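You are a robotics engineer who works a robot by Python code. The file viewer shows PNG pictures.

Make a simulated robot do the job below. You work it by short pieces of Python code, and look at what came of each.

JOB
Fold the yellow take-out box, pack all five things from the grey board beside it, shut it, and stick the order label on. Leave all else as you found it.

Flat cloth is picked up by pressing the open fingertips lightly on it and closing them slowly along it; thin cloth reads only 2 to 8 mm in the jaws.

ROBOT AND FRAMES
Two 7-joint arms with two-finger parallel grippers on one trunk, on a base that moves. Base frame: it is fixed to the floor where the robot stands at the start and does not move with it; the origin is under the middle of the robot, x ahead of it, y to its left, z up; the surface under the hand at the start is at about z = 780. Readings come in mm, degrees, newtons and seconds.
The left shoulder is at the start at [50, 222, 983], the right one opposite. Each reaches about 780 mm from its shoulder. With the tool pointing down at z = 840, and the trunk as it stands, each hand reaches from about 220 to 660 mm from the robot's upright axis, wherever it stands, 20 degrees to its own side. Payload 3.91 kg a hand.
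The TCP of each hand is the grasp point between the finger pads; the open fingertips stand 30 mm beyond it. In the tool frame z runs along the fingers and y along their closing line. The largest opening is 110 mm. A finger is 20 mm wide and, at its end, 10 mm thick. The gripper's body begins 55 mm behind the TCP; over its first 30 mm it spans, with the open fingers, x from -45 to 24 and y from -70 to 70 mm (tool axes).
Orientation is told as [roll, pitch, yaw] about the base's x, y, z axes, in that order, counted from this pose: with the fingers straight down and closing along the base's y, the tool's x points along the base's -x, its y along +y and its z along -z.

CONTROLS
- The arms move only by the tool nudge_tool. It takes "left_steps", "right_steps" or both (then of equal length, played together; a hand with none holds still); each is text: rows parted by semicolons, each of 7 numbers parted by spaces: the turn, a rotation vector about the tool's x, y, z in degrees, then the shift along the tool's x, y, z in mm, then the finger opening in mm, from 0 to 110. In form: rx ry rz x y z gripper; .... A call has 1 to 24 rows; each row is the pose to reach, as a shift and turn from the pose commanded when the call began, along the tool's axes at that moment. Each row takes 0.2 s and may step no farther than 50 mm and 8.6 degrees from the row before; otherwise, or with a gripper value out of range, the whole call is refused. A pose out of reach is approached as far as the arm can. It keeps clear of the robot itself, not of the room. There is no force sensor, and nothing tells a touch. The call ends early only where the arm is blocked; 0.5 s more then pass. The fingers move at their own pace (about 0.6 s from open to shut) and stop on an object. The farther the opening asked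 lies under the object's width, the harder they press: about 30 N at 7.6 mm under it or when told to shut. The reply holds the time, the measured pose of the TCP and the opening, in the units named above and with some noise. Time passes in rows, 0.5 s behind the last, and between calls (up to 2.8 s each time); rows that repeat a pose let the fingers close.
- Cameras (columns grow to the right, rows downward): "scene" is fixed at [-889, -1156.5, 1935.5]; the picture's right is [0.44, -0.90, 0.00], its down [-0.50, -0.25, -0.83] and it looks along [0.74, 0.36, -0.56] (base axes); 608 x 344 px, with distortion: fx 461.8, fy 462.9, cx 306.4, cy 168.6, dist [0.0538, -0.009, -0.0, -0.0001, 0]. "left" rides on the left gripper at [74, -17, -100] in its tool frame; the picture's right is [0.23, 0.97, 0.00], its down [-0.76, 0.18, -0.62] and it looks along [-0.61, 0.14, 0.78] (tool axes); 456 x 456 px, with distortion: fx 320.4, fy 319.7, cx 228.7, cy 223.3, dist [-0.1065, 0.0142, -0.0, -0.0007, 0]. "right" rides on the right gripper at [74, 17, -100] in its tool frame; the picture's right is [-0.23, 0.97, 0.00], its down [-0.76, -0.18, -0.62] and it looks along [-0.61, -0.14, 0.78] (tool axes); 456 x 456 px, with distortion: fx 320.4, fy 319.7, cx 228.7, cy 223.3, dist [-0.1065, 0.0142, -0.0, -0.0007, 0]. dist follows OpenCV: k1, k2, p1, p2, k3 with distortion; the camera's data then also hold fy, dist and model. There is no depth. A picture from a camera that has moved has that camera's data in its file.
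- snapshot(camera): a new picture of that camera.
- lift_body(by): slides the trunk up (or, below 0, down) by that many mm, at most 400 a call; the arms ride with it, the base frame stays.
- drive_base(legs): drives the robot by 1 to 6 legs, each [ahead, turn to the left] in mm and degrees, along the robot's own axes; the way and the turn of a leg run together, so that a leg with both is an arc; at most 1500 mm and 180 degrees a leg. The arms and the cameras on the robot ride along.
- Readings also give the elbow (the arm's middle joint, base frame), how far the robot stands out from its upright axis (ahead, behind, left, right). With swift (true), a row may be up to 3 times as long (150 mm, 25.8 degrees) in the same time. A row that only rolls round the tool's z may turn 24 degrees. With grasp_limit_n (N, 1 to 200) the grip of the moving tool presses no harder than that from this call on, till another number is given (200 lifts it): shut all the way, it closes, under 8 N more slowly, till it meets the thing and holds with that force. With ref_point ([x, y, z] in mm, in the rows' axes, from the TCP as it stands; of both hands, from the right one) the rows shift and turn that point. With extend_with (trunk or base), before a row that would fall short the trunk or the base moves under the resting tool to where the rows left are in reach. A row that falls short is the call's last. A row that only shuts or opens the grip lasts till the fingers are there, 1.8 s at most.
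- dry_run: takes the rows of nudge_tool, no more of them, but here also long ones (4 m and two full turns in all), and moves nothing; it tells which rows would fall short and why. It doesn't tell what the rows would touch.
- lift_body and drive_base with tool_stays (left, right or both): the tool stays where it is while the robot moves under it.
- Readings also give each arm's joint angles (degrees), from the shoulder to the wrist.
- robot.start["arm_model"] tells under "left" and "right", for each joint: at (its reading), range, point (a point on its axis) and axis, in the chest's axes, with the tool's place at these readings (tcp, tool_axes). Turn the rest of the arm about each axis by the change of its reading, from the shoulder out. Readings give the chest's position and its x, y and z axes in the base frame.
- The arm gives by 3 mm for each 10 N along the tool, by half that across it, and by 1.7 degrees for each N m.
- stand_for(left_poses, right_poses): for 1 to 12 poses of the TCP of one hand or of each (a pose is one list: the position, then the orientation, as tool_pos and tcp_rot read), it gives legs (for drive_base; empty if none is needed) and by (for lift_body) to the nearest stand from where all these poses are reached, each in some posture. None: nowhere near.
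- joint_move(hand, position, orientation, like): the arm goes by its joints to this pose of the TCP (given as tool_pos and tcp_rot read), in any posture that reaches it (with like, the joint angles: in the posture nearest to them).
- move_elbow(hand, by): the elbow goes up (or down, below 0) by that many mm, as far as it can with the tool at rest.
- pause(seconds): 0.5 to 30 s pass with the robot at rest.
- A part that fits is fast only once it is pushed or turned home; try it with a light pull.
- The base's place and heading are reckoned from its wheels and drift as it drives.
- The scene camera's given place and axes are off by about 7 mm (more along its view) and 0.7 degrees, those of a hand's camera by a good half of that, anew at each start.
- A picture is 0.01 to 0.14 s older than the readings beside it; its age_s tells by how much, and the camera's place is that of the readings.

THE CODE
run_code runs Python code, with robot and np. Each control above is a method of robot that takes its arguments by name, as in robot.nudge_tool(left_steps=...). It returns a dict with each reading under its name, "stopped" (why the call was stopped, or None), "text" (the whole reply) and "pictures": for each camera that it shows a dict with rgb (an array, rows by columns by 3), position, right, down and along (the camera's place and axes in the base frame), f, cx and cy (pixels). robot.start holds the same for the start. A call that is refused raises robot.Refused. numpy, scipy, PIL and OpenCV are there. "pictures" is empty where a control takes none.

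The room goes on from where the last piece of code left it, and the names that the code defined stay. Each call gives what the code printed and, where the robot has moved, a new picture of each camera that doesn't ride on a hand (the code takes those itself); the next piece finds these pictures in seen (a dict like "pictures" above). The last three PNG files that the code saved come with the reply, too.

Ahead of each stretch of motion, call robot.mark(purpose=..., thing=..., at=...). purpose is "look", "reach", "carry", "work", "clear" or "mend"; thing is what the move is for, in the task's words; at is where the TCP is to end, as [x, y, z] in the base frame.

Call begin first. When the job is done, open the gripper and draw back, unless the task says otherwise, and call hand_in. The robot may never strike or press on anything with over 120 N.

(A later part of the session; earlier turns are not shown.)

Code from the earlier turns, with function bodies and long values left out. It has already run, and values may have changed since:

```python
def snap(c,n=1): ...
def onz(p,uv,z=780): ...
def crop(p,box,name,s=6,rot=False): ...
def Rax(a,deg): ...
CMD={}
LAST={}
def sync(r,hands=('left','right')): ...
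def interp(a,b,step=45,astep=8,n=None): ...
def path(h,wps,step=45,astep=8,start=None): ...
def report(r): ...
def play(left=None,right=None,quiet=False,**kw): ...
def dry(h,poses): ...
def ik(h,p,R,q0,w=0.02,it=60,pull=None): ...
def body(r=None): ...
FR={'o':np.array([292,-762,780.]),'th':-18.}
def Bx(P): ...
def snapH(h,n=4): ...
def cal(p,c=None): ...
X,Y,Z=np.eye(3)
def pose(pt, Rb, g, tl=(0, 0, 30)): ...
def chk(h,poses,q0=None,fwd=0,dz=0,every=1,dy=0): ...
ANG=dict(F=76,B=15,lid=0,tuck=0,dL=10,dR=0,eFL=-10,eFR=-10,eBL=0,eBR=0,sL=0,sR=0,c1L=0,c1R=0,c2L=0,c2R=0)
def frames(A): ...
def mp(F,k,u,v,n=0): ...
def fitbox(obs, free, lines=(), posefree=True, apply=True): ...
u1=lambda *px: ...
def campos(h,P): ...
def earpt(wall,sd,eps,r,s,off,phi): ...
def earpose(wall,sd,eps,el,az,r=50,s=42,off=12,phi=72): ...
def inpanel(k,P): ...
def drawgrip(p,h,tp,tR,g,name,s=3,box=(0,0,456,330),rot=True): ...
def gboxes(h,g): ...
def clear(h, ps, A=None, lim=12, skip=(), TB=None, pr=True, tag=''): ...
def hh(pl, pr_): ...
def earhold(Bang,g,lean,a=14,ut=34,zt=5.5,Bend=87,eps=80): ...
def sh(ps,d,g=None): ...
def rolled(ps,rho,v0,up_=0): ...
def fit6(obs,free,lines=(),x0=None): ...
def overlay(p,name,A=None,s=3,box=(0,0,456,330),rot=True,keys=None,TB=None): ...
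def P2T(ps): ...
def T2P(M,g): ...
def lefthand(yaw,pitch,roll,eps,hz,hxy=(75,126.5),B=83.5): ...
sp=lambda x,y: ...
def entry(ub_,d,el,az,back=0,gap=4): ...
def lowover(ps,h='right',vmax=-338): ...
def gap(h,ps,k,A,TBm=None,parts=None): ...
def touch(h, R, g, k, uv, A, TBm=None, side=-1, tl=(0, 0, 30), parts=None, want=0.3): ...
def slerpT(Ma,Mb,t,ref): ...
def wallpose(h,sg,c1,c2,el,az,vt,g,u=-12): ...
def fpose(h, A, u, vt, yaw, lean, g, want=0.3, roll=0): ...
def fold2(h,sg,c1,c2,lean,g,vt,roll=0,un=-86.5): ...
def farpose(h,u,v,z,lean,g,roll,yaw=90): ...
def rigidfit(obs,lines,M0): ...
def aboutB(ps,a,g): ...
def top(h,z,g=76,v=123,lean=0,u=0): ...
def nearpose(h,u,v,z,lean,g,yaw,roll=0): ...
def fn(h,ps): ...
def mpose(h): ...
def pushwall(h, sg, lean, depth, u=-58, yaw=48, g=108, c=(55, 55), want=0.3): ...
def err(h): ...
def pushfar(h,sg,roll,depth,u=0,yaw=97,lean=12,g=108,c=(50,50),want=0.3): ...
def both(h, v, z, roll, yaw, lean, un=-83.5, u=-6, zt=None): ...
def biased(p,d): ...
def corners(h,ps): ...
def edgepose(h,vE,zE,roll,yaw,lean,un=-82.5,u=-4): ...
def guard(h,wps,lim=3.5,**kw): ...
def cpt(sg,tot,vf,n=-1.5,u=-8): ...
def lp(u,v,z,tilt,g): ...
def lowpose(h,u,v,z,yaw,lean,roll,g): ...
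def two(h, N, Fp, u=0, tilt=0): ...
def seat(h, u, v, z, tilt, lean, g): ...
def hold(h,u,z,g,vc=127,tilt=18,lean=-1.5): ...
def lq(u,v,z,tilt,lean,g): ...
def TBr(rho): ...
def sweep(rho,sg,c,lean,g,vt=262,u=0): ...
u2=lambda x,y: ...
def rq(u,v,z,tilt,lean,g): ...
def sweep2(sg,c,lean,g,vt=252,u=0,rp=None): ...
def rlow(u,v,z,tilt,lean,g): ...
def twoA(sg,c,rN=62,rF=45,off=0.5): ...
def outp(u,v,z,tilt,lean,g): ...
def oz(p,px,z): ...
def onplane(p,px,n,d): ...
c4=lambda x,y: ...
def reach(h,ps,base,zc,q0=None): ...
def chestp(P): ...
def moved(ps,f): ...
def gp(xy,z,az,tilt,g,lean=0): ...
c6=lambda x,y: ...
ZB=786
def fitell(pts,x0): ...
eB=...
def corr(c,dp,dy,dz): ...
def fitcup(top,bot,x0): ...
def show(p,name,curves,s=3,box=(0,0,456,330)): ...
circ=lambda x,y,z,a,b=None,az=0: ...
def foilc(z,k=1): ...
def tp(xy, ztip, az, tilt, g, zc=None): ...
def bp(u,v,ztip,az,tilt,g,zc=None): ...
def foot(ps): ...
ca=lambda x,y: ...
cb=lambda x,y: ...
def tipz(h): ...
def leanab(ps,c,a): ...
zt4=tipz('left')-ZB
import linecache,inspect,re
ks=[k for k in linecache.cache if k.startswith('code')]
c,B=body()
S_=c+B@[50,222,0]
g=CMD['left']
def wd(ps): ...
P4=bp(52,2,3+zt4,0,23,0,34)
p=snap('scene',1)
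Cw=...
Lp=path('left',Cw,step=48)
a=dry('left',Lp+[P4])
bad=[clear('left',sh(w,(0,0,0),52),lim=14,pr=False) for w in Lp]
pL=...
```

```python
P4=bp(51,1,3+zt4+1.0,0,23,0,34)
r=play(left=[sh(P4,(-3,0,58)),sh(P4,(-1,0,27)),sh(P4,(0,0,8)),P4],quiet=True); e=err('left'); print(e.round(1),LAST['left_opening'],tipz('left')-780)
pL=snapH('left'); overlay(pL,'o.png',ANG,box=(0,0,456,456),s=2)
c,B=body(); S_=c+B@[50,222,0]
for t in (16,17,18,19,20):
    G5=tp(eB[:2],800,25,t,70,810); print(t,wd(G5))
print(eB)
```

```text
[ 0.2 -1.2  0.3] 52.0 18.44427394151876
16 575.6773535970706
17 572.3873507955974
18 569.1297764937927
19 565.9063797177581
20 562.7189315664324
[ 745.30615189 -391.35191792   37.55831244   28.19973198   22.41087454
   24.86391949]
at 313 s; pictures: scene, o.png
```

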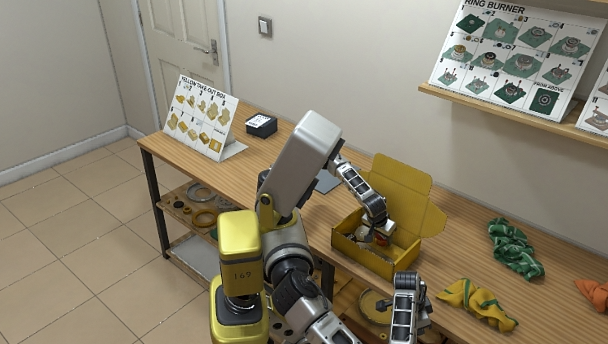

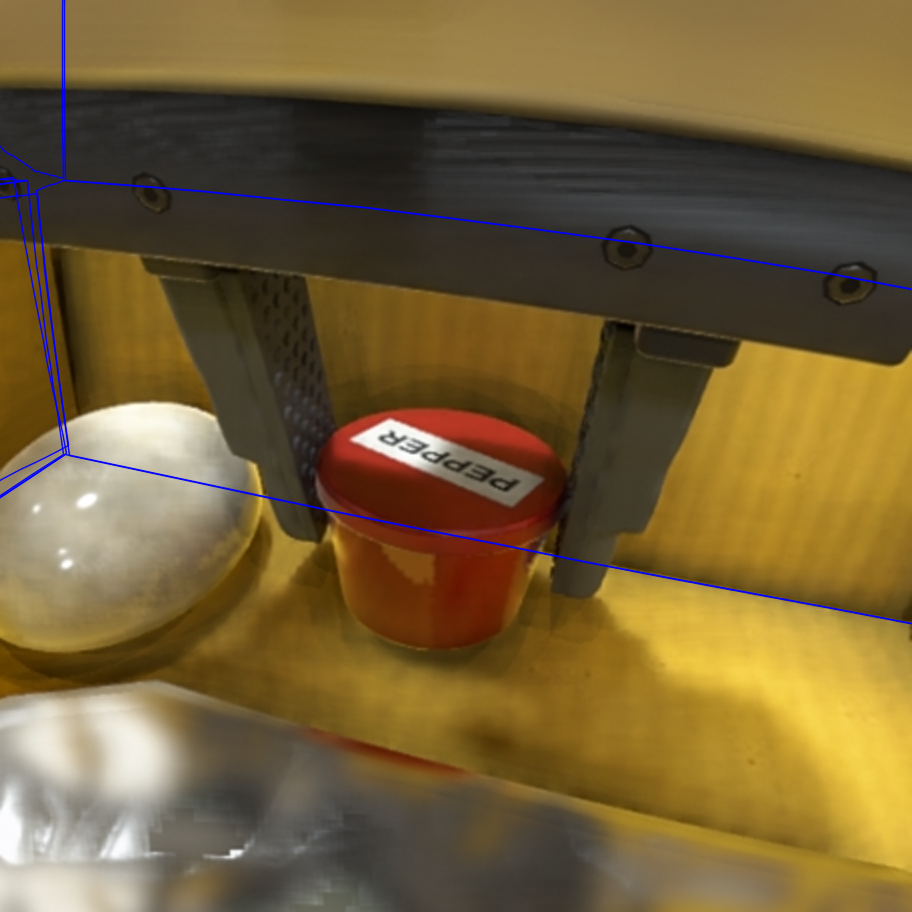

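```python
eB[:2]+=[-0.5,-1.5]
G5=tp(eB[:2],801,25,17,70,809); pre=[G5[0]-G5[1][:,2]*48,G5[1],72]
Lo=[sh(P4,(0,0,-0.5),60),sh(P4,(-1,0,9),60),sh(P4,(-5,0,48),60),sh(P4,(-9,6,86),62)]
Lp=path('left',[bp(42,100,110,-6,19,65,127),bp(42,195,112,-13,16,68,129),bp(115,310,112,4,17,70,129),sh(pre,(-45,-45,28)),pre],step=49,astep=8.5,start=Lo[-1])
a=dry('left',Lo+Lp+[G5]); bad=[clear('left',w,lim=13,pr=False) for w in Lo+Lp]; print([(i,b) for i,b in enumerate(bad) if b])
if 'every row' in a['text'] and not any(bad[3:]):
    robot.mark(purpose='clear',thing='red sauce cup',at=list(Lo[-1][0].round()))
    r=play(left=Lo,quiet=True); pL0=snapH('left'); overlay(pL0,'o.png',ANG,box=(0,0,456,456),s=2)
    robot.mark(purpose='reach',thing='last white dough ball',at=list(G5[0].round()))
    r=play(left=Lp,quiet=True); print(err('left').round(1))
    p=snapH('left'); show(p,'a.png',[circ(*eB[:2],ZB+eB[4],eB[2],eB[3],eB[5])]+foot(G5))
```

```text
every row is in reach
[(0, ['base:tip++11,tip-+11', 'F:cam+7'])]
[ 0.9  0.7 -0.9]
at 318 s; pictures: scene, o.png, a.png
```

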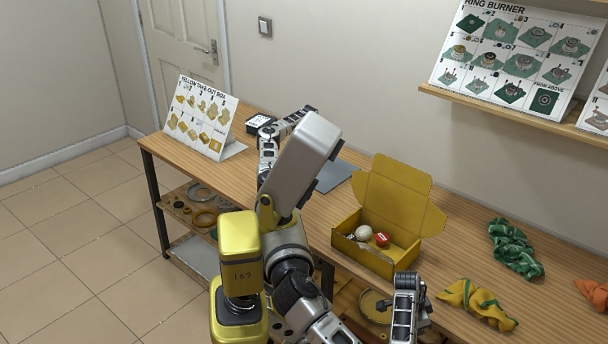

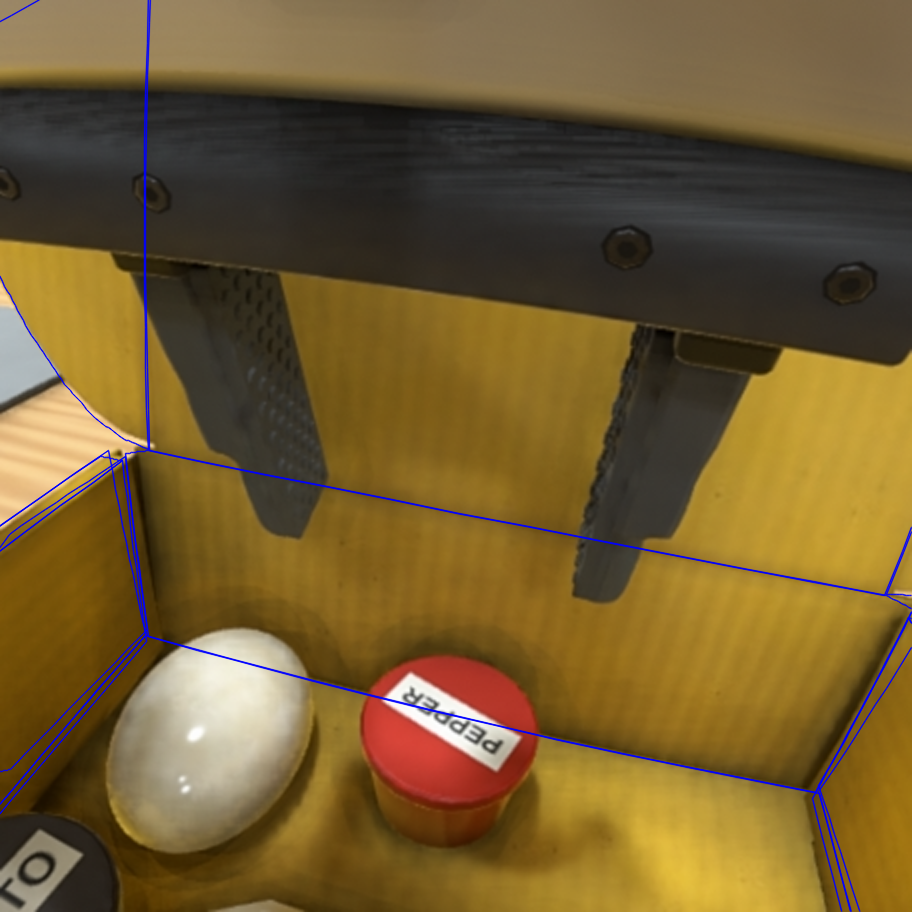

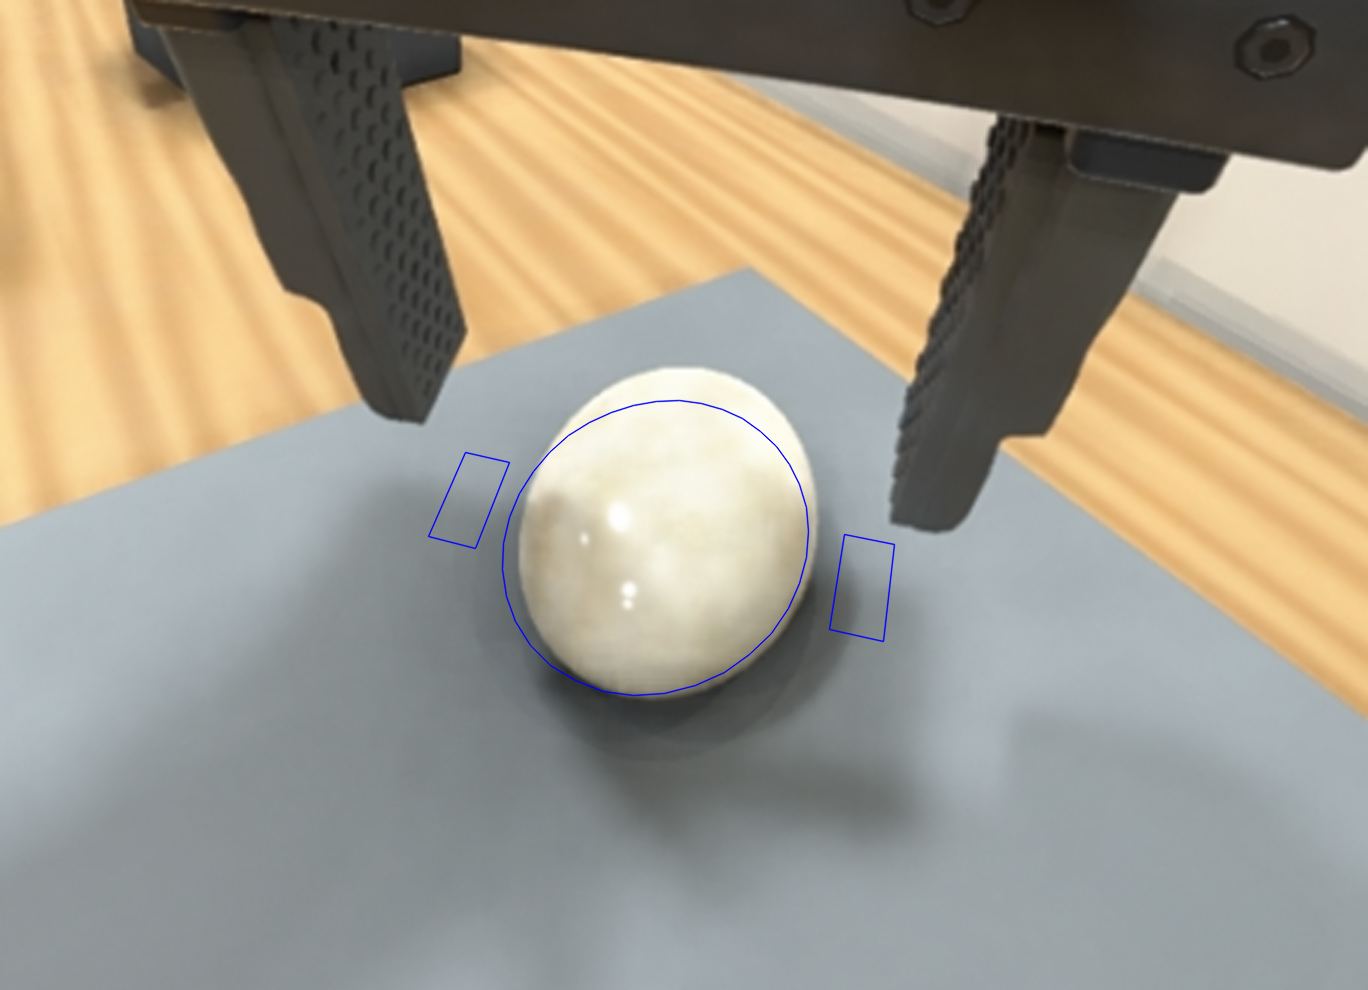

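```python
az=np.radians(25); eB[:2]+=2.0*np.array([np.cos(az),np.sin(az)])-2.3*np.array([-np.sin(az),np.cos(az)])
G5=tp(eB[:2],801.5,25,17,71,809)
zt5=15.5
for ln in (-3,-5,-7):
    P5=leanab(bp(41,-69,3+zt5+0.5,0,17,0,26),(41,-69,25),ln); clear('left',sh(P5,(0,0,0),63.5),lim=10,tag=str(ln))
P5=leanab(bp(41,-69,3+zt5+0.5,0,17,0,26),(41,-69,25),-5)
g=sh(G5,(0,0,0),0)
Cw=[sh(g,(-8,-5,22)),sh(g,(-55,-65,75)),bp(115,310,116,4,17,0,124),bp(40,195,116,-13,16,0,124),bp(36,80,114,-7,17,0,122),sh(P5,(-6,6,90))]
Lp=path('left',Cw,step=49,start=g); a=dry('left',[G5]+Lp+[P5])
bad=[clear('left',sh(w,(0,0,0),56),lim=13,pr=False) for w in Lp]; print([(i,b) for i,b in enumerate(bad) if b])
if 'every row' in a['text']:
    r=play(left=[[G5[0]-G5[1][:,2]*20,G5[1],71],G5],quiet=True); print(err('left').round(1))
    r=play(left=[g],quiet=True,grasp_limit_n=12); zt5=tipz('left')-ZB; print(err('left').round(1),LAST['left_opening'],zt5)
    if 50<LAST['left_opening']<62 and not any(bad):
        robot.mark(purpose='carry',thing='last white dough ball',at=list(P5[0].round()))
        r=play(left=Lp,quiet=True); print(err('left').round(1),LAST['left_opening'])
    pL=snapH('left'); overlay(pL,'o.png',ANG,box=(0,0,456,456),s=2)
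```

```text
-3 eBR:fin-+10 sR:blk-+10 c1R:fin-+5,blk-+1,body+10 c2R:tip-+9,fin-+5,blk-+1,body+10
-5 base:tip++10 c1R:fin-+7,blk-+3 c2R:tip-+9,fin-+5,blk-+3
-7 base:tip++8 c1R:fin-+9,blk-+5 c2R:tip-+9,fin-+6,blk-+5
every row is in reach
[]
[ 0.  -0.1 -2.4]
[ 0.2 -0.4 -2.5] 56.1 13.011032105183858
[ 0.3 -1.4  0.9] 56.3
at 324 s; pictures: scene, o.png
```

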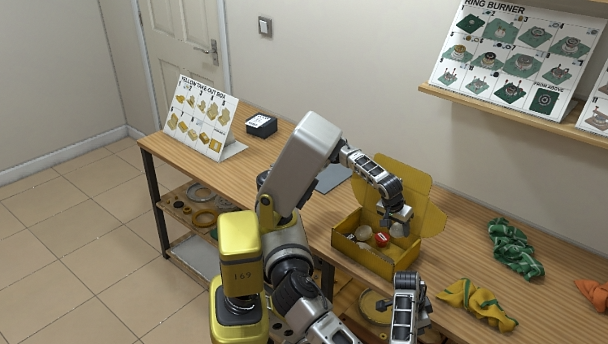

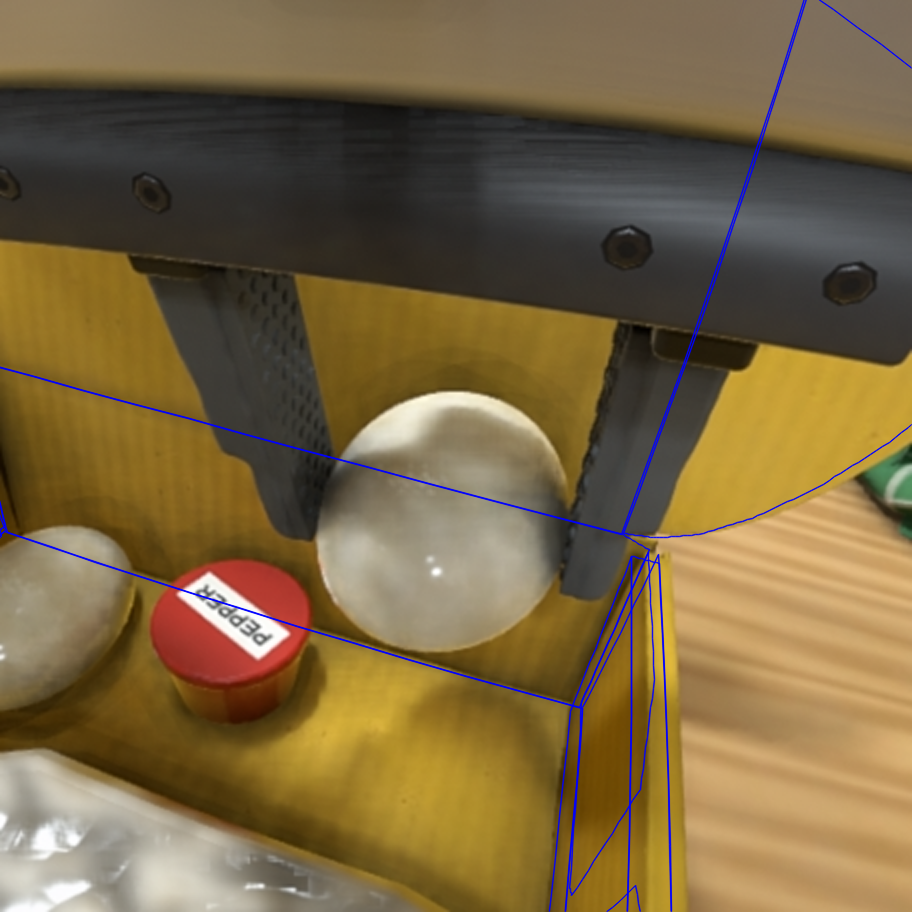

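```python
print(ANG,FR)
def b2(x,y,z): return Bx(onz(pL,*u2(x,y),780+z)).round(1) if True else 0
try:
    for nm,x,y,z in (('cupR',310,612,38),('cupL',152,630,38),('cupfar',240,561,38),('cupnear',222,684,38),('wall in top',648,700,86),('wall in top2',642,900,86),('wall out',680,700,86),('floor corner',580,712,3),('foil',330,868,30),('foil',180,795,30)): print(nm,b2(x,y,z))
except Exception as e: print(e)
```

```text
{'F': np.float64(87.08740867850382), 'B': 85.4, 'lid': np.float64(-4.829175663334026), 'tuck': 0, 'dL': np.float64(-3.8916324862596494), 'dR': np.float64(0.6766755459003425), 'eFL': 90, 'eFR': 90, 'eBL': 90, 'eBR': 90, 'sL': 90, 'sR': 90, 'c1L': 90, 'c1R': 90, 'c2L': 92, 'c2R': 92} {'o': array([ 303.91383462, -858.89556294,  780.        ]), 'th': np.float64(-15.823561874544579)}
onz() takes from 2 to 3 positional arguments but 4 were given
at 324 s; pictures: none, as the robot has not moved
```

```python
cL=cal(pL)
def b2(x,y,z,c=None): return Bx(onz(c or cL,u2(x,y),780+z)[0]).round(1)
for nm,x,y,z in (('cupR',310,612,38),('cupL',152,630,38),('cupfar',240,561,38),('cupnear',222,684,38),('wall in top',648,700,86),('wall in top2',642,900,86),('wall out',680,700,86),('floor corner',580,712,3),('foil',330,868,30),('foil',180,795,30)): print(nm,b2(x,y,z))
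crop(pL,(0,0,230,230),'a.png',4,180) if False else None
im=np.rot90(pL['rgb'],2); from PIL import Image
Image.fromarray(im[230:456,200:400]).resize((1000,1130),Image.LANCZOS).save('a.png')
```

```text
cupR [ 61.5 -24.7  38. ]
cupL [36.1 18.8 38. ]
cupfar [74.1  7.6 38. ]
cupnear [ 26.1 -11.1  38. ]
wall in top [  26.  -123.1   86. ]
wall in top2 [ -19.9 -121.8   86. ]
wall out [  28.4 -131.1   86. ]
floor corner [  78.5 -126.7    3. ]
foil [-10.2 -59.4  30. ]
foil [ -5.2 -14.1  30. ]
Traceback (most recent call last):
  File "code225", line 6, in <module>
    Image.fromarray(im[230:456,200:400]).resize((1000,1130),Image.LANCZOS).save('a.png')
    ~~~~~~~~~~~~~~~^^^^^^^^^^^^^^^^^^^^^
TypeError: Cannot handle this data type: (1, 1, 3), <f8
at 324 s; pictures: none, as the robot has not moved
```

```python
P5=leanab(bp(40,-73.5,3+zt5+1.0,0,17,0,26),(40,-73.5,25),-6)
clear('left',sh(P5,(0,3,0),62.5),lim=9)
r=play(left=[sh(P5,(-5,3,60)),sh(P5,(-2,1.5,28)),sh(P5,(0,0,8)),P5],quiet=True); e=err('left'); print(e.round(1),LAST['left_opening'])
if e[2]<3.5 and abs(e[1])<3.5:
    robot.mark(purpose='clear',thing='last white dough ball',at=list(sh(P5,(-30,20,100))[0].round()))
    r=play(left=[sh(P5,(0,0,0),62.5),sh(P5,(-1,0.5,7),62.5),sh(P5,(-7,4,45),63),sh(P5,(-22,14,90),63)],quiet=True); print(err('left').round(1))
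pL=snapH('left'); overlay(pL,'o.png',ANG,box=(0,0,456,456),s=2)
```

```text
base:tip++7 c1R:fin-+7,blk-+3 c2R:tip-+8,fin-+4,blk-+3
[-0.2 -1.4  1.6] 56.3
[ 2.6  0.4 -1. ]
at 327 s; pictures: scene, o.png
```

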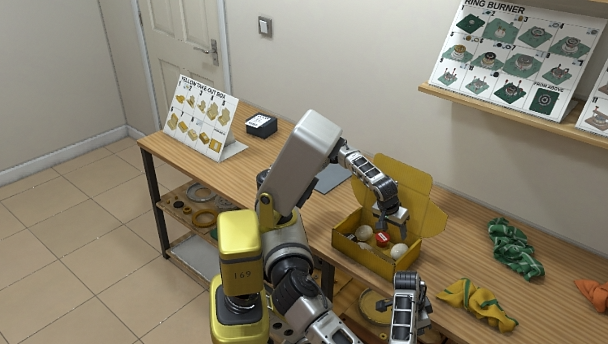

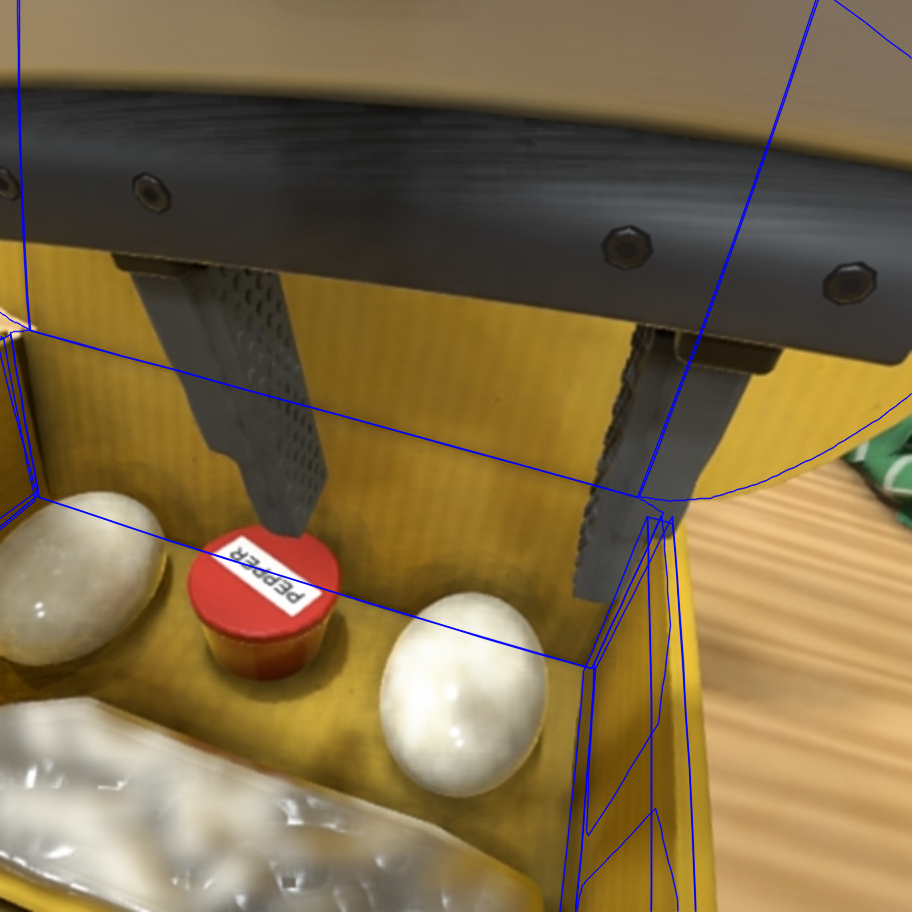

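```python
def fpose(h,A,g,s=108,d=47,beta=18,back=0,n=0):
    sg=1 if h=='left' else -1; M=frames(dict(ANG,**A))['dL' if sg>0 else 'dR']
    sh_=M[:3,0]; dh=sg*M[:3,1]; b=np.radians(beta)
    z=-(np.cos(b)*sh_+np.sin(b)*dh); x=np.cos(b)*dh-np.sin(b)*sh_; R=np.c_[x,np.cross(z,x),z]
    return pose((M@[164+s,sg*(116.5+d),n,1])[:3]-z*back,R,g)
def stance(th,dz=0,fw=0):
    c,B=body(); B2=Rax(Z,th); c=np.r_[c[:2],1180+dz]+B2@[fw,0,0]; return c,B2
def simq(h,poses,st,q0=None,pr=True):
    c,B=st; q=np.array([25,35,-20,100,0,-40,0.] if q0 is None else q0,float); out=[]
    for i,(p,R,g) in enumerate(poses):
        q,e,a,el=ik(h,B.T@(p-c),B.T@R,q,it=80 if i==0 else 30,pull=0.7*q+0.3*np.array([25,35,-20,100,0,-40,0]))
        w=B.T@(p-190*R[:,2]-c)-[50,222*(1 if h=='left' else -1),0]
        out.append((q.copy(),e,a,np.linalg.norm(w),Bx(c+B@el)))
        if pr: print(h,i,q.round(),'err',round(e,1),round(a,1),'w',round(np.linalg.norm(w)),'elb',Bx(c+B@el).round())
    return out
seqA=[dict(dL=t,dR=t) for t in (0,25,50,75,102)]+[dict(dL=t,dR=t,lid=l) for t,l in ((102,15),(100,32),(96,50))]
for th in (-17,-24):
    print('heading',th)
    for h in ('left','right'): simq(h,[fpose(h,A,3) for A in seqA],stance(th))
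for A in seqA:
    a,b=fpose('left',A,3),fpose('right',A,3); print(A,hh(a,b)); clear('left',a,A,lim=14,skip=('dL',)); clear('right',b,A,lim=14,skip=('dR',))
```

```text
heading -17
left 0 [  64.   10.  -37.   65.   64. -112.  -48.] err 0.0 0.0 w 516 elb [-93. 361. 286.]
left 1 [  59.   13.  -37.   81.   60. -112.  -16.] err 0.0 0.0 w 471 elb [-106.  375.  263.]
left 2 [  59.   13.  -42.   90.   56. -112.   16.] err 0.0 0.0 w 441 elb [-108.  377.  260.]
left 3 [  64.   12.  -52.   92.   56. -112.   47.] err 0.0 0.0 w 436 elb [-97. 368. 280.]
left 4 [  72.    7.  -63.   85.   59. -112.   78.] err 0.0 0.0 w 460 elb [-81. 340. 316.]
left 5 [  65.   12.  -70.  109.   40. -112.   92.] err 0.0 0.0 w 371 elb [-96. 365. 280.]
left 6 [  60.   14.  -83.  121.   17. -112.   99.] err 0.0 0.0 w 322 elb [-111.  375.  254.]
left 7 [  38.   16.  -87.  122.  -26. -106.   87.] err 0.0 0.0 w 319 elb [-186.  386.  170.]
right 0 [  68.   33.  -43.   60.   76. -112.  -69.] err 0.0 0.0 w 528 elb [-135. -273.  318.]
right 1 [  58.   36.  -33.   78.   71. -112.  -38.] err 0.0 0.0 w 479 elb [-161. -290.  285.]
right 2 [  53.   38.  -30.   92.   66. -112.   -7.] err 0.0 0.0 w 435 elb [-175. -295.  269.]
right 3 [  55.   38.  -37.  100.   63. -112.   25.] err 0.0 0.0 w 408 elb [-172. -296.  274.]
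right 4 [  64.   37.  -51.  100.   62. -112.   59.] err 0.0 0.0 w 406 elb [-151. -287.  301.]
right 5 [  43.   42.  -41.  127.   41. -107.   64.] err 0.0 0.0 w 298 elb [-212. -312.  243.]
right 6 [ 19.  46. -36. 141.  14. -93.  63.] err 0.0 0.0 w 235 elb [-295. -325.  201.]
right 7 [-11.  45. -31. 140. -22. -65.  66.] err 0.0 0.0 w 236 elb [-403. -322.  184.]
heading -24
left 0 [  61.   22.  -36.   75.   69. -112.  -42.] err 0.0 0.0 w 488 elb [-76. 380. 276.]
left 1 [  56.   23.  -35.   90.   64. -112.  -11.] err 0.0 0.0 w 443 elb [-89. 390. 256.]
left 2 [  56.   24.  -40.   98.   61. -112.   21.] err 0.0 0.0 w 414 elb [-88. 390. 258.]
left 3 [  62.   22.  -51.  100.   60. -112.   53.] err 0.0 0.0 w 409 elb [-74. 380. 281.]
left 4 [  72.   18.  -64.   93.   63. -112.   84.] err 0.0 0.0 w 433 elb [-55. 352. 319.]
left 5 [  67.   21.  -72.  116.   45. -112.   99.] err 0.0 0.0 w 345 elb [-65. 370. 296.]
left 6 [  69.   21.  -91.  127.   26. -112.  113.] err 0.0 0.0 w 299 elb [-64. 369. 299.]
left 7 [  88.    3. -130.  126.   25. -112.  149.] err 0.0 0.0 w 302 elb [-45. 278. 378.]
right 0 [  73.   19.  -42.   46.   69. -112.  -76.] err 0.0 0.0 w 554 elb [-141. -245.  331.]
right 1 [  64.   25.  -36.   69.   66. -112.  -42.] err 0.0 0.0 w 505 elb [-169. -272.  292.]
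right 2 [  59.   27.  -35.   84.   62. -112.  -11.] err 0.0 0.0 w 462 elb [-184. -279.  273.]
right 3 [  59.   27.  -41.   92.   58. -112.   21.] err 0.0 0.0 w 435 elb [-183. -280.  274.]
right 4 [  66.   26.  -53.   93.   58. -112.   55.] err 0.0 0.0 w 434 elb [-166. -271.  299.]
right 5 [  46.   32.  -44.  120.   37. -107.   59.] err 0.0 0.0 w 326 elb [-228. -293.  230.]
right 6 [ 24.  36. -40. 135.  13. -93.  56.] err 0.0 0.0 w 261 elb [-312. -301.  179.]
right 7 [ -3.  38. -36. 136. -18. -63.  56.] err 0.0 0.0 w 255 elb [-425. -294.  158.]
{'dL': 0, 'dR': 0} (294, 'right.body', 'left.body')
 
 
{'dL': 25, 'dR': 25} (239, 'left.body', 'right.body')
 
 
{'dL': 50, 'dR': 50} (183, 'left.body', 'right.body')
 
 
{'dL': 75, 'dR': 75} (137, 'right.body', 'left.body')
 
 
{'dL': 102, 'dR': 102} (60, 'left.body2', 'right.body2')
 
 
{'dL': 102, 'dR': 102, 'lid': 15} (60, 'left.body2', 'right.body2')
 
 
{'dL': 100, 'dR': 100, 'lid': 32} (69, 'left.body2', 'right.body2')
 
 
{'dL': 96, 'dR': 96, 'lid': 50} (88, 'right.body2', 'left.body2')
at 327 s; pictures: none, as the robot has not moved
```

```python
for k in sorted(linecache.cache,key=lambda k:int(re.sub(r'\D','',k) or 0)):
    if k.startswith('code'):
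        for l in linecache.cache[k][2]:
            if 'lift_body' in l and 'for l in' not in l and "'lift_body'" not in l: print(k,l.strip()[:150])
print([ (k,v) for k,v in robot.start.items() if k not in ('pictures','arm_model','text')])
print(robot.start['text'][:2500])
for th,dz,be in ((-22,0,28),(-22,60,22)):
    print('heading',th,dz,be)
    for h in ('left','right'): simq(h,[fpose(h,A,3,beta=be) for A in seqA],stance(th,dz))
```

```text
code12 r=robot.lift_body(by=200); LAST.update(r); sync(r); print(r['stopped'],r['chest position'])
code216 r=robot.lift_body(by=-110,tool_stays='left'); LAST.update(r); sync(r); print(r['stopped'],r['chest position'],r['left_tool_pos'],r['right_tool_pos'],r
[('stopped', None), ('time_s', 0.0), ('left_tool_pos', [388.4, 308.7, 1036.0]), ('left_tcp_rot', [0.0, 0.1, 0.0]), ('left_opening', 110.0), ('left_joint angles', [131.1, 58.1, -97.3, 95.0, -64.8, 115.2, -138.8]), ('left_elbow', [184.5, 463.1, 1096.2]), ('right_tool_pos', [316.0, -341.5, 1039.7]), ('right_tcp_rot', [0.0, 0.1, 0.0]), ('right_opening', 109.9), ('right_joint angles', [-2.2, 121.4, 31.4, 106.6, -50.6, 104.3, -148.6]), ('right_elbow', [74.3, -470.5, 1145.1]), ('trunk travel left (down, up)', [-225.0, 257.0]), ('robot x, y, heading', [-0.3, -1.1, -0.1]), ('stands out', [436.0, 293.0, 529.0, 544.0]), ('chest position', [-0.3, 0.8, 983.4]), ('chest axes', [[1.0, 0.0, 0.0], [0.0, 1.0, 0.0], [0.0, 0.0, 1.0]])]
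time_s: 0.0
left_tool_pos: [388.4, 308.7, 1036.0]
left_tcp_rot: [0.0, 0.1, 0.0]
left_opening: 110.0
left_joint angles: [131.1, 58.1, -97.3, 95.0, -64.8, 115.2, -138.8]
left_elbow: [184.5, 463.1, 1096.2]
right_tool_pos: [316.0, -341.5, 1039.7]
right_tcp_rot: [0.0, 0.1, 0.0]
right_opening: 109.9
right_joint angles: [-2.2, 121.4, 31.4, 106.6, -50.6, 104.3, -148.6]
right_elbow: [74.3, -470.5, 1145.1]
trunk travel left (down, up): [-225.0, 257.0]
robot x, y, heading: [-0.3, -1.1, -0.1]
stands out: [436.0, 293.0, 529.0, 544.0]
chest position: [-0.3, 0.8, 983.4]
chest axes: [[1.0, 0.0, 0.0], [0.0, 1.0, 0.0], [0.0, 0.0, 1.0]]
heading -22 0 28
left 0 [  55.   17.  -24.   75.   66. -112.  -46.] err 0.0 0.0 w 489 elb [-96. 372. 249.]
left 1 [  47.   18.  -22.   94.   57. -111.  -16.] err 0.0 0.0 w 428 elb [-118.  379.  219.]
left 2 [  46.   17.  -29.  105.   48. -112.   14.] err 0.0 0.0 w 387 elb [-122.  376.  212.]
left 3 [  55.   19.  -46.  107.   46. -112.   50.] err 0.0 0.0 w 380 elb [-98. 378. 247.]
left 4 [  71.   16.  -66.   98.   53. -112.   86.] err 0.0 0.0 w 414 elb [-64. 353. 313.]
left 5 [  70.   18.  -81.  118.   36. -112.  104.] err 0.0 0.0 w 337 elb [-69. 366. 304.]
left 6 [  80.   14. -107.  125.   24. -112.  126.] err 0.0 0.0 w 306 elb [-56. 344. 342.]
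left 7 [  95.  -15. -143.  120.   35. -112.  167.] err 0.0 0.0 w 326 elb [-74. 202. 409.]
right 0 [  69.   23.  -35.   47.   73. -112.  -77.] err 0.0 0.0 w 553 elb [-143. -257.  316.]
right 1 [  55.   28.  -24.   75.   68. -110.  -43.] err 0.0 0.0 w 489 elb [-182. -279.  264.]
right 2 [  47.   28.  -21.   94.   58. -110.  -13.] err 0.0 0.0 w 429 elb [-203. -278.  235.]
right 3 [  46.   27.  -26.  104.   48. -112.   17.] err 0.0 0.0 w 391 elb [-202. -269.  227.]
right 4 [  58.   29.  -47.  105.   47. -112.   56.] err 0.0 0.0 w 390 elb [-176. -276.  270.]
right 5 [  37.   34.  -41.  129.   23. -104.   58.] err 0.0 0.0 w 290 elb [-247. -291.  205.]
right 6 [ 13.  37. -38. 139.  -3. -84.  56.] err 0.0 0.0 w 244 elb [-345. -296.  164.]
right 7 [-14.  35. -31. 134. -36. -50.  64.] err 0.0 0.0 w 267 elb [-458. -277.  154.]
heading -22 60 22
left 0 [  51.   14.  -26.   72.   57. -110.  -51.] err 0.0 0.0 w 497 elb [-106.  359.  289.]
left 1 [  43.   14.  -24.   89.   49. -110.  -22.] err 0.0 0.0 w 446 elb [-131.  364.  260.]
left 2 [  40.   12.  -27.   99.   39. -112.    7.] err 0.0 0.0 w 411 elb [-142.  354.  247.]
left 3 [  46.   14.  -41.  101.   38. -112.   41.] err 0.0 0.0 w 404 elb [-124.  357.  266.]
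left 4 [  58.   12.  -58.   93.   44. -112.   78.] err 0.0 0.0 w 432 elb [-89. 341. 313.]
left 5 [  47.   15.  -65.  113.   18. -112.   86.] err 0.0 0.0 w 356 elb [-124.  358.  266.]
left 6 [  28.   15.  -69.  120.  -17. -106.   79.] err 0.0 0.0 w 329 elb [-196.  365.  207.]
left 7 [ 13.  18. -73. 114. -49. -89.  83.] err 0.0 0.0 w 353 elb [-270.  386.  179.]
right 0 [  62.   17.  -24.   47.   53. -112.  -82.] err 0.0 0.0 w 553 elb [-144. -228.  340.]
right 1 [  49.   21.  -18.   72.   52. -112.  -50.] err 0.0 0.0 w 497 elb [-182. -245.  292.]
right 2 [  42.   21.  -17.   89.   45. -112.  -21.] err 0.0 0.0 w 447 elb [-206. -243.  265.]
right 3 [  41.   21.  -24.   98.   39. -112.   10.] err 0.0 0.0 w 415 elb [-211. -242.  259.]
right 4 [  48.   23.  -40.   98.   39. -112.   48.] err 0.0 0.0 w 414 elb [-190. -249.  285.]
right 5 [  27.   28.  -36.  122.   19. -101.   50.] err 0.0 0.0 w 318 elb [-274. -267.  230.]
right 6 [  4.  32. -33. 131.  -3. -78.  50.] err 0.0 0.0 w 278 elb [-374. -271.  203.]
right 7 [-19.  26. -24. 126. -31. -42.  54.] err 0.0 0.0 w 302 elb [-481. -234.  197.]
at 327 s; pictures: none, as the robot has not moved
```

```python
c,B=body(); b0=np.r_[LAST['robot x, y, heading'][:2],0]; ok=True
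for a in range(0,34,4):
    Q=Rax(Z,a)
    for h in ('left','right'):
        p,R,g=CMD[h]; w=[b0+Q@(p+[0,0,160]-b0),Q@R,g]
        o=clear(h,w,lim=30,pr=False)
        if o: print(a,h,o)
        if clear(h,w,lim=12,pr=False): ok=False
for dz in (40,80,120):
    o=clear('left',sh(CMD['left'],(0,0,dz)),lim=25,pr=False); print(dz,o)
if ok:
    robot.mark(purpose='reach',thing="lid's side flaps",at=list(fpose('left',dict(),3,beta=25)[0].round()))
    r=robot.lift_body(by=160); LAST.update(r); sync(r); print(r['stopped'],r['chest position'])
    r=robot.drive_base(legs=[[0,33]]); LAST.update(r); sync(r); print(r['stopped'],r['robot x, y, heading'],r['chest position']); report(r)
    pL=snapH('left'); pR=snapH('right'); overlay(pL,'a.png',ANG,box=(0,0,456,456),s=2); overlay(pR,'b.png',ANG,box=(0,0,456,456),s=2)
```

```text
40 []
80 []
120 []
None [-71.5, -642.1, 1227.9]
None [-74.2, -638.7, -20.2] [-71.6, -641.9, 1227.9]
left [390.4, -670.4, 1076.0] [-6.3, -16.8, 19.2] open 62.4 err [0. 0. 0.] 0.0 q [93.2, 37.7, -88.4, 113.0, 75.8, -93.3, 113.0] elb [343.9, -378.1, 1242.4]
right [236.3, -970.3, 1014.1] [0.0, -18.2, -19.8] open 0.0 err [0. 0. 0.] 0.0 q [56.2, 54.2, -58.9, 127.3, 59.4, -95.5, 63.3] elb [-28.8, -1141.5, 1134.6]
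t 331.7 stopped None chest [-71.6, -641.9, 1227.9] base [-74.2, -638.7, -20.2]
at 332 s; pictures: scene, a.png, b.png
```

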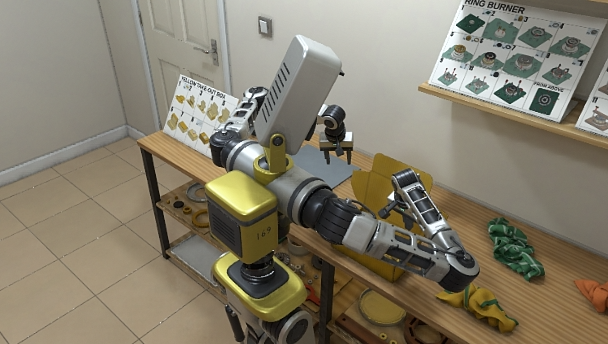

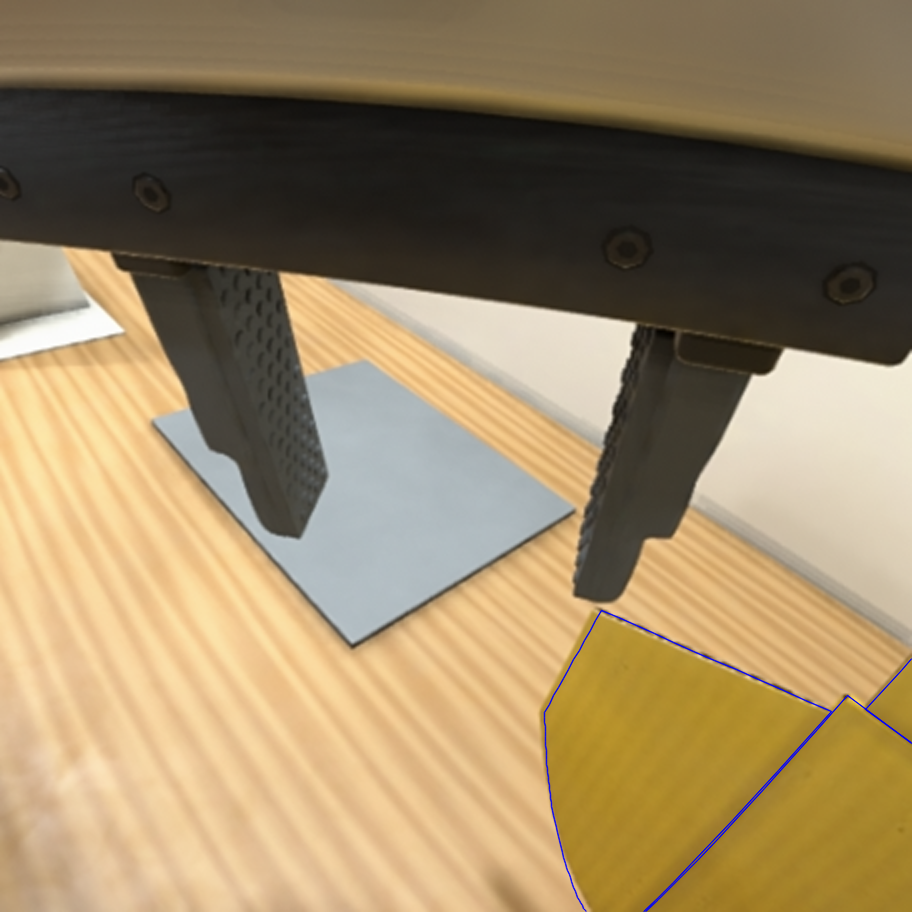

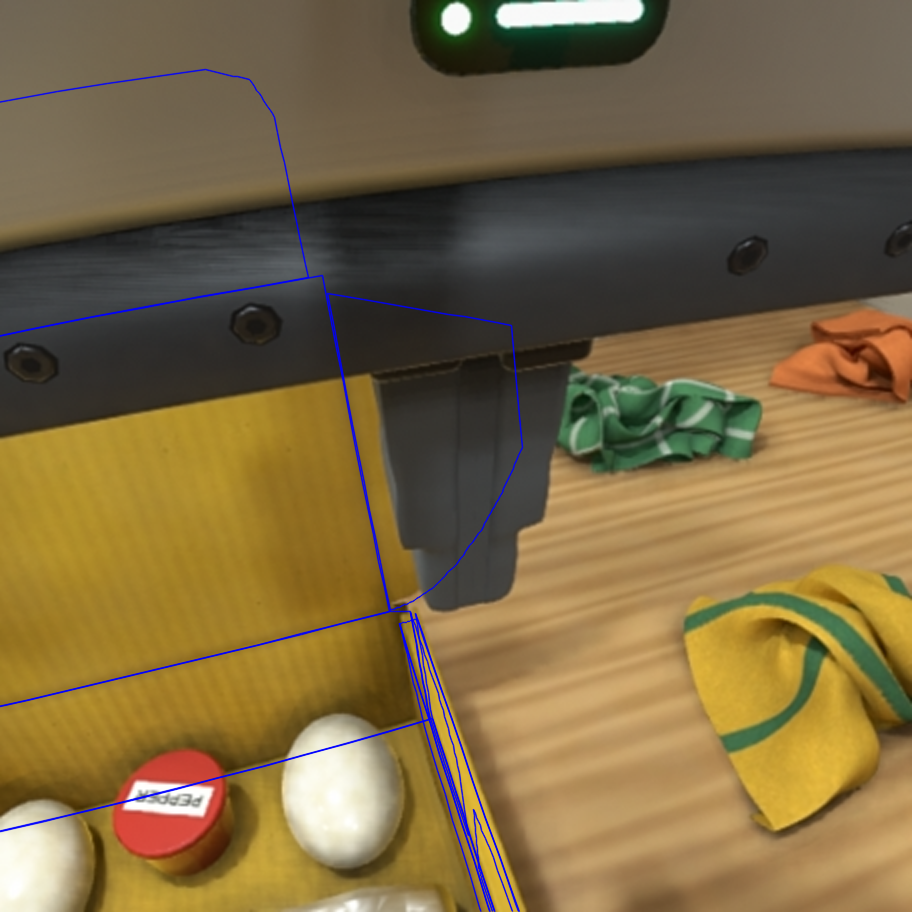

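```python
BE=24
def both(wl,wr,step=48,astep=8.5):
    # same number of rows for both hands, segment by segment
    out={'left':[],'right':[]}; cur=dict(CMD)
    for a,b in zip(wl,wr):
        n=max(len(interp(cur['left'],a,step,astep)),len(interp(cur['right'],b,step,astep)))
        for h,w in (('left',a),('right',b)): out[h]+=interp(cur[h],w,n=n); cur[h]=w
    return out['left'],out['right']
preL=fpose('left',{},40,beta=BE,back=48); preR=fpose('right',{},40,beta=BE,back=48)
Lp=path('left',[preL],astep=8.5); Rp=interp(CMD['right'],preR,n=len(Lp))
n=len(Lp)
for i in range(n):
    t=(i+1)/n; b=np.sin(np.pi*t**1.3)
    Lp[i]=sh(Lp[i],(0,10*b,22*b)); Rp[i]=sh(Rp[i],(-5*b,-25*b,42*b))
for h,P_ in (('left',Lp),('right',Rp)):
    for i,w in enumerate(P_):
        o=clear(h,w,lim=18,pr=False)
        if o: print(h,i,o)
full={h:P_[1::2]+[P_[-1]]+[fpose(h,A,3,beta=BE) for A in seqA] for h,P_ in (('left',Lp),('right',Rp))}
a=dry('left',full['left']); b=dry('right',full['right']); print(n)
```

```text
every row is in reach
every row is in reach
15
at 332 s; pictures: scene
```

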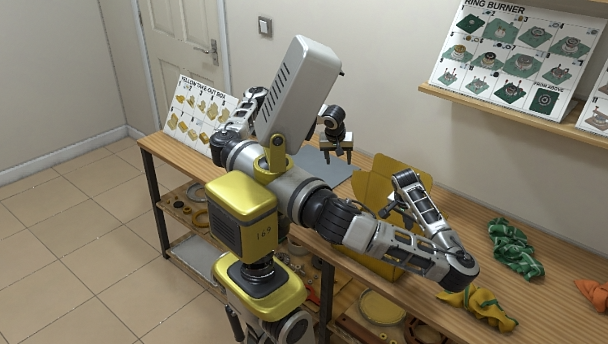

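```python
r=play(left=Lp,right=Rp)
pL=snapH('left'); pR=snapH('right'); overlay(pL,'a.png',ANG,box=(0,0,456,330),s=3); overlay(pR,'b.png',ANG,box=(0,0,456,330),s=3)
```

```text
left [475.5, -703.0, 1037.8] [-10.4, -24.4, -105.5] open 40.1 err [ 0.3  1.7 -1.9] 0.1 q [82.3, 30.5, -79.1, 65.9, 106.5, -86.6, -53.2] elb [346.7, -418.4, 1191.4]
right [362.5, -1079.4, 1040.4] [10.5, -23.7, 69.3] open 39.9 err [-0.3 -0.9 -0.3] 0.2 q [76.0, 31.6, -56.9, 46.1, 89.1, -105.0, -77.2] elb [90.8, -1088.9, 1174.3]
t 335.7 stopped None chest [-72.3, -642.7, 1225.0] base [-74.2, -638.8, -20.2]
at 336 s; pictures: scene, a.png, b.png
```

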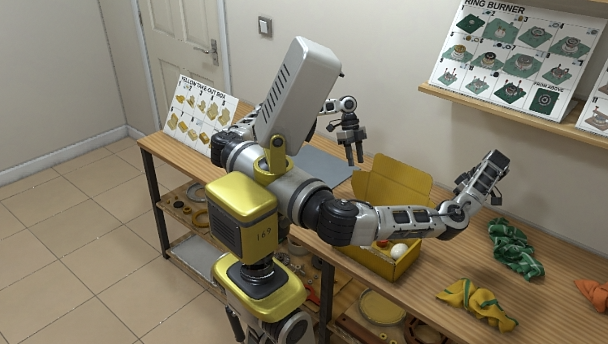

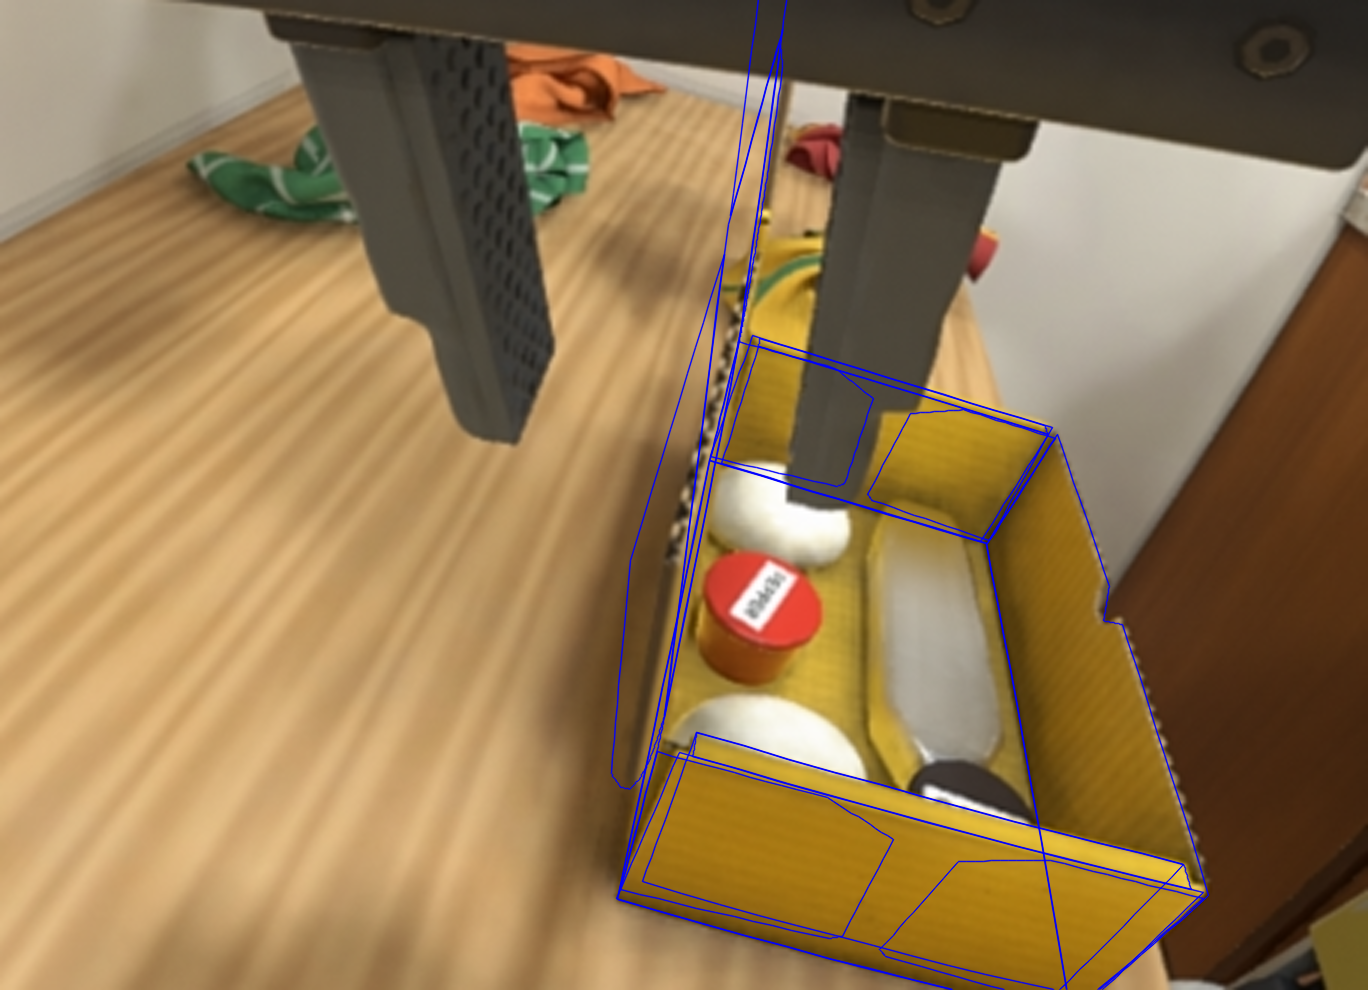

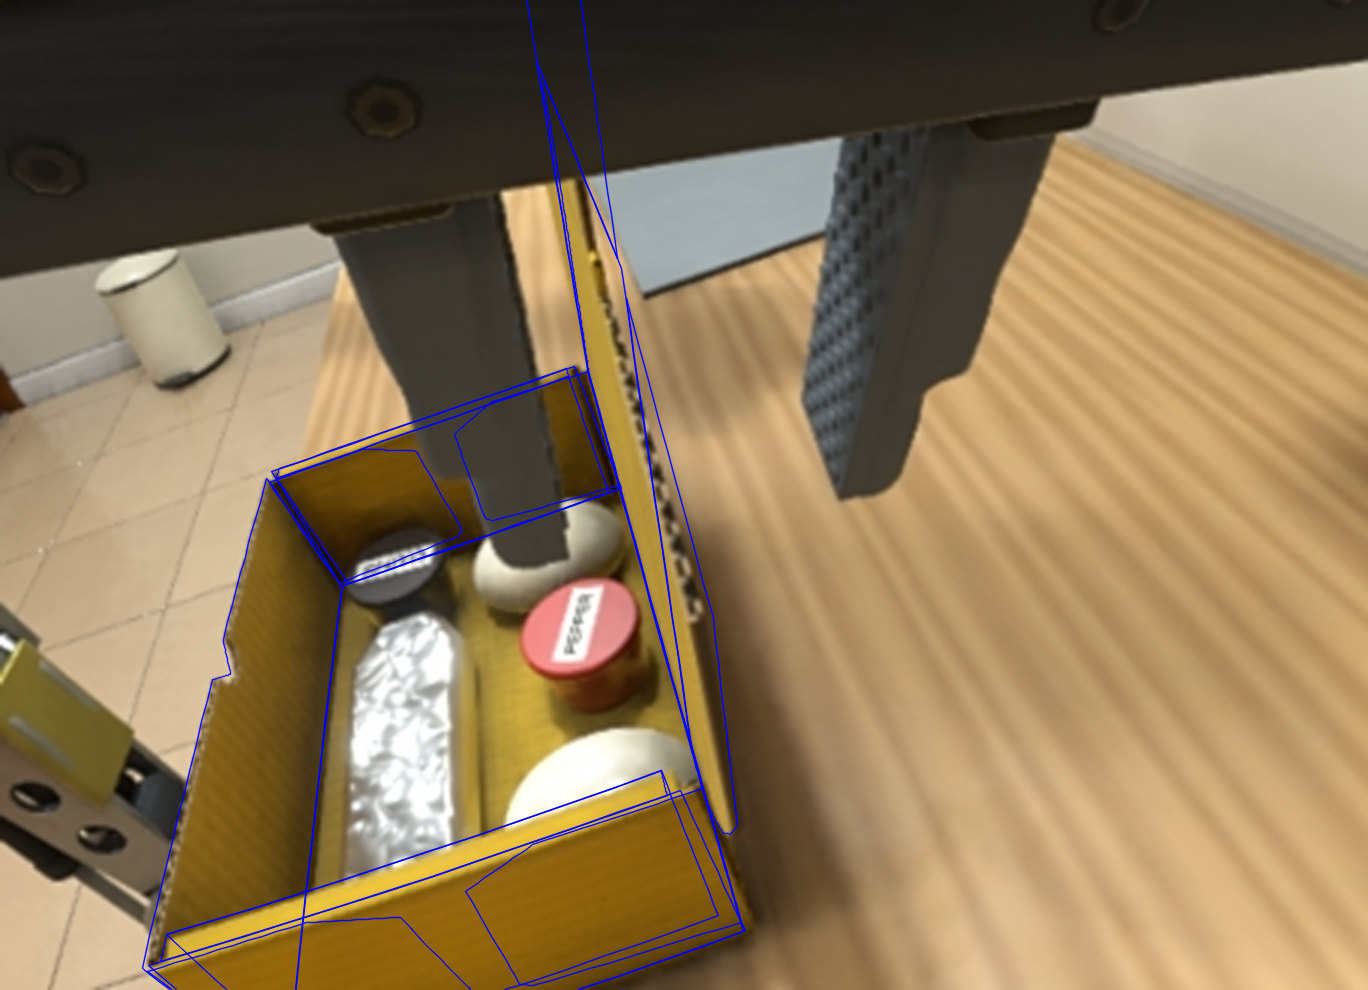

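```python
obs=[(pL,u1(672,558),'dL',(289,189.5,0)),(pL,u1(766,217),'lid',(321,116.5,0)),(pL,u1(1103,620),'F',(-153,0,0)),(pL,u1(1204,890),'F',(-162.5,127,0)),(pL,u1(1058,436),'F',(-162.5,-127,0)),(pL,u1(620,898),'base',(82.5,129.5,-1.5))]
obsR=[(pR,u1(697,615),'dR',(289,-189.5,0)),(pR,u1(594,258),'lid',(321,-116.5,0)),(pR,u1(234,673),'F',(-153,0,0)),(pR,u1(150,962),'F',(-162.5,-127,0)),(pR,u1(269,482),'F',(-162.5,127,0)),(pR,u1(750,924),'base',(82.5,-129.5,-1.5))]
fitbox(obs,['lid','dL'],apply=False); fitbox(obsR,['lid','dR'],apply=False); fitbox(obs+obsR,['lid','dL','dR','F'],apply=True)
overlay(pL,'a.png',ANG,box=(100,0,456,330),s=3); overlay(pR,'b.png',ANG,box=(100,0,456,330),s=3)
```

```text
shift [-1.  -2.  -0.4] sd [0.6 0.6 0.2] {'lid': (-2.1, 0.4), 'dL': (-3.1, 1.1)} max res 1.8
shift [1.2 1.5 0.6] sd [0.6 0.6 0.2] {'lid': (-2.1, 0.4), 'dR': (0.3, 1.0)} max res 2.6
shift [0.5 0.2 0.3] sd [0.7 0.4 0.1] {'lid': (-2.3, 0.4), 'dL': (-3.3, 1.0), 'dR': (-0.8, 1.0), 'F': (87.3, 0.6)} max res 2.9
at 336 s; pictures: a.png, b.png
```

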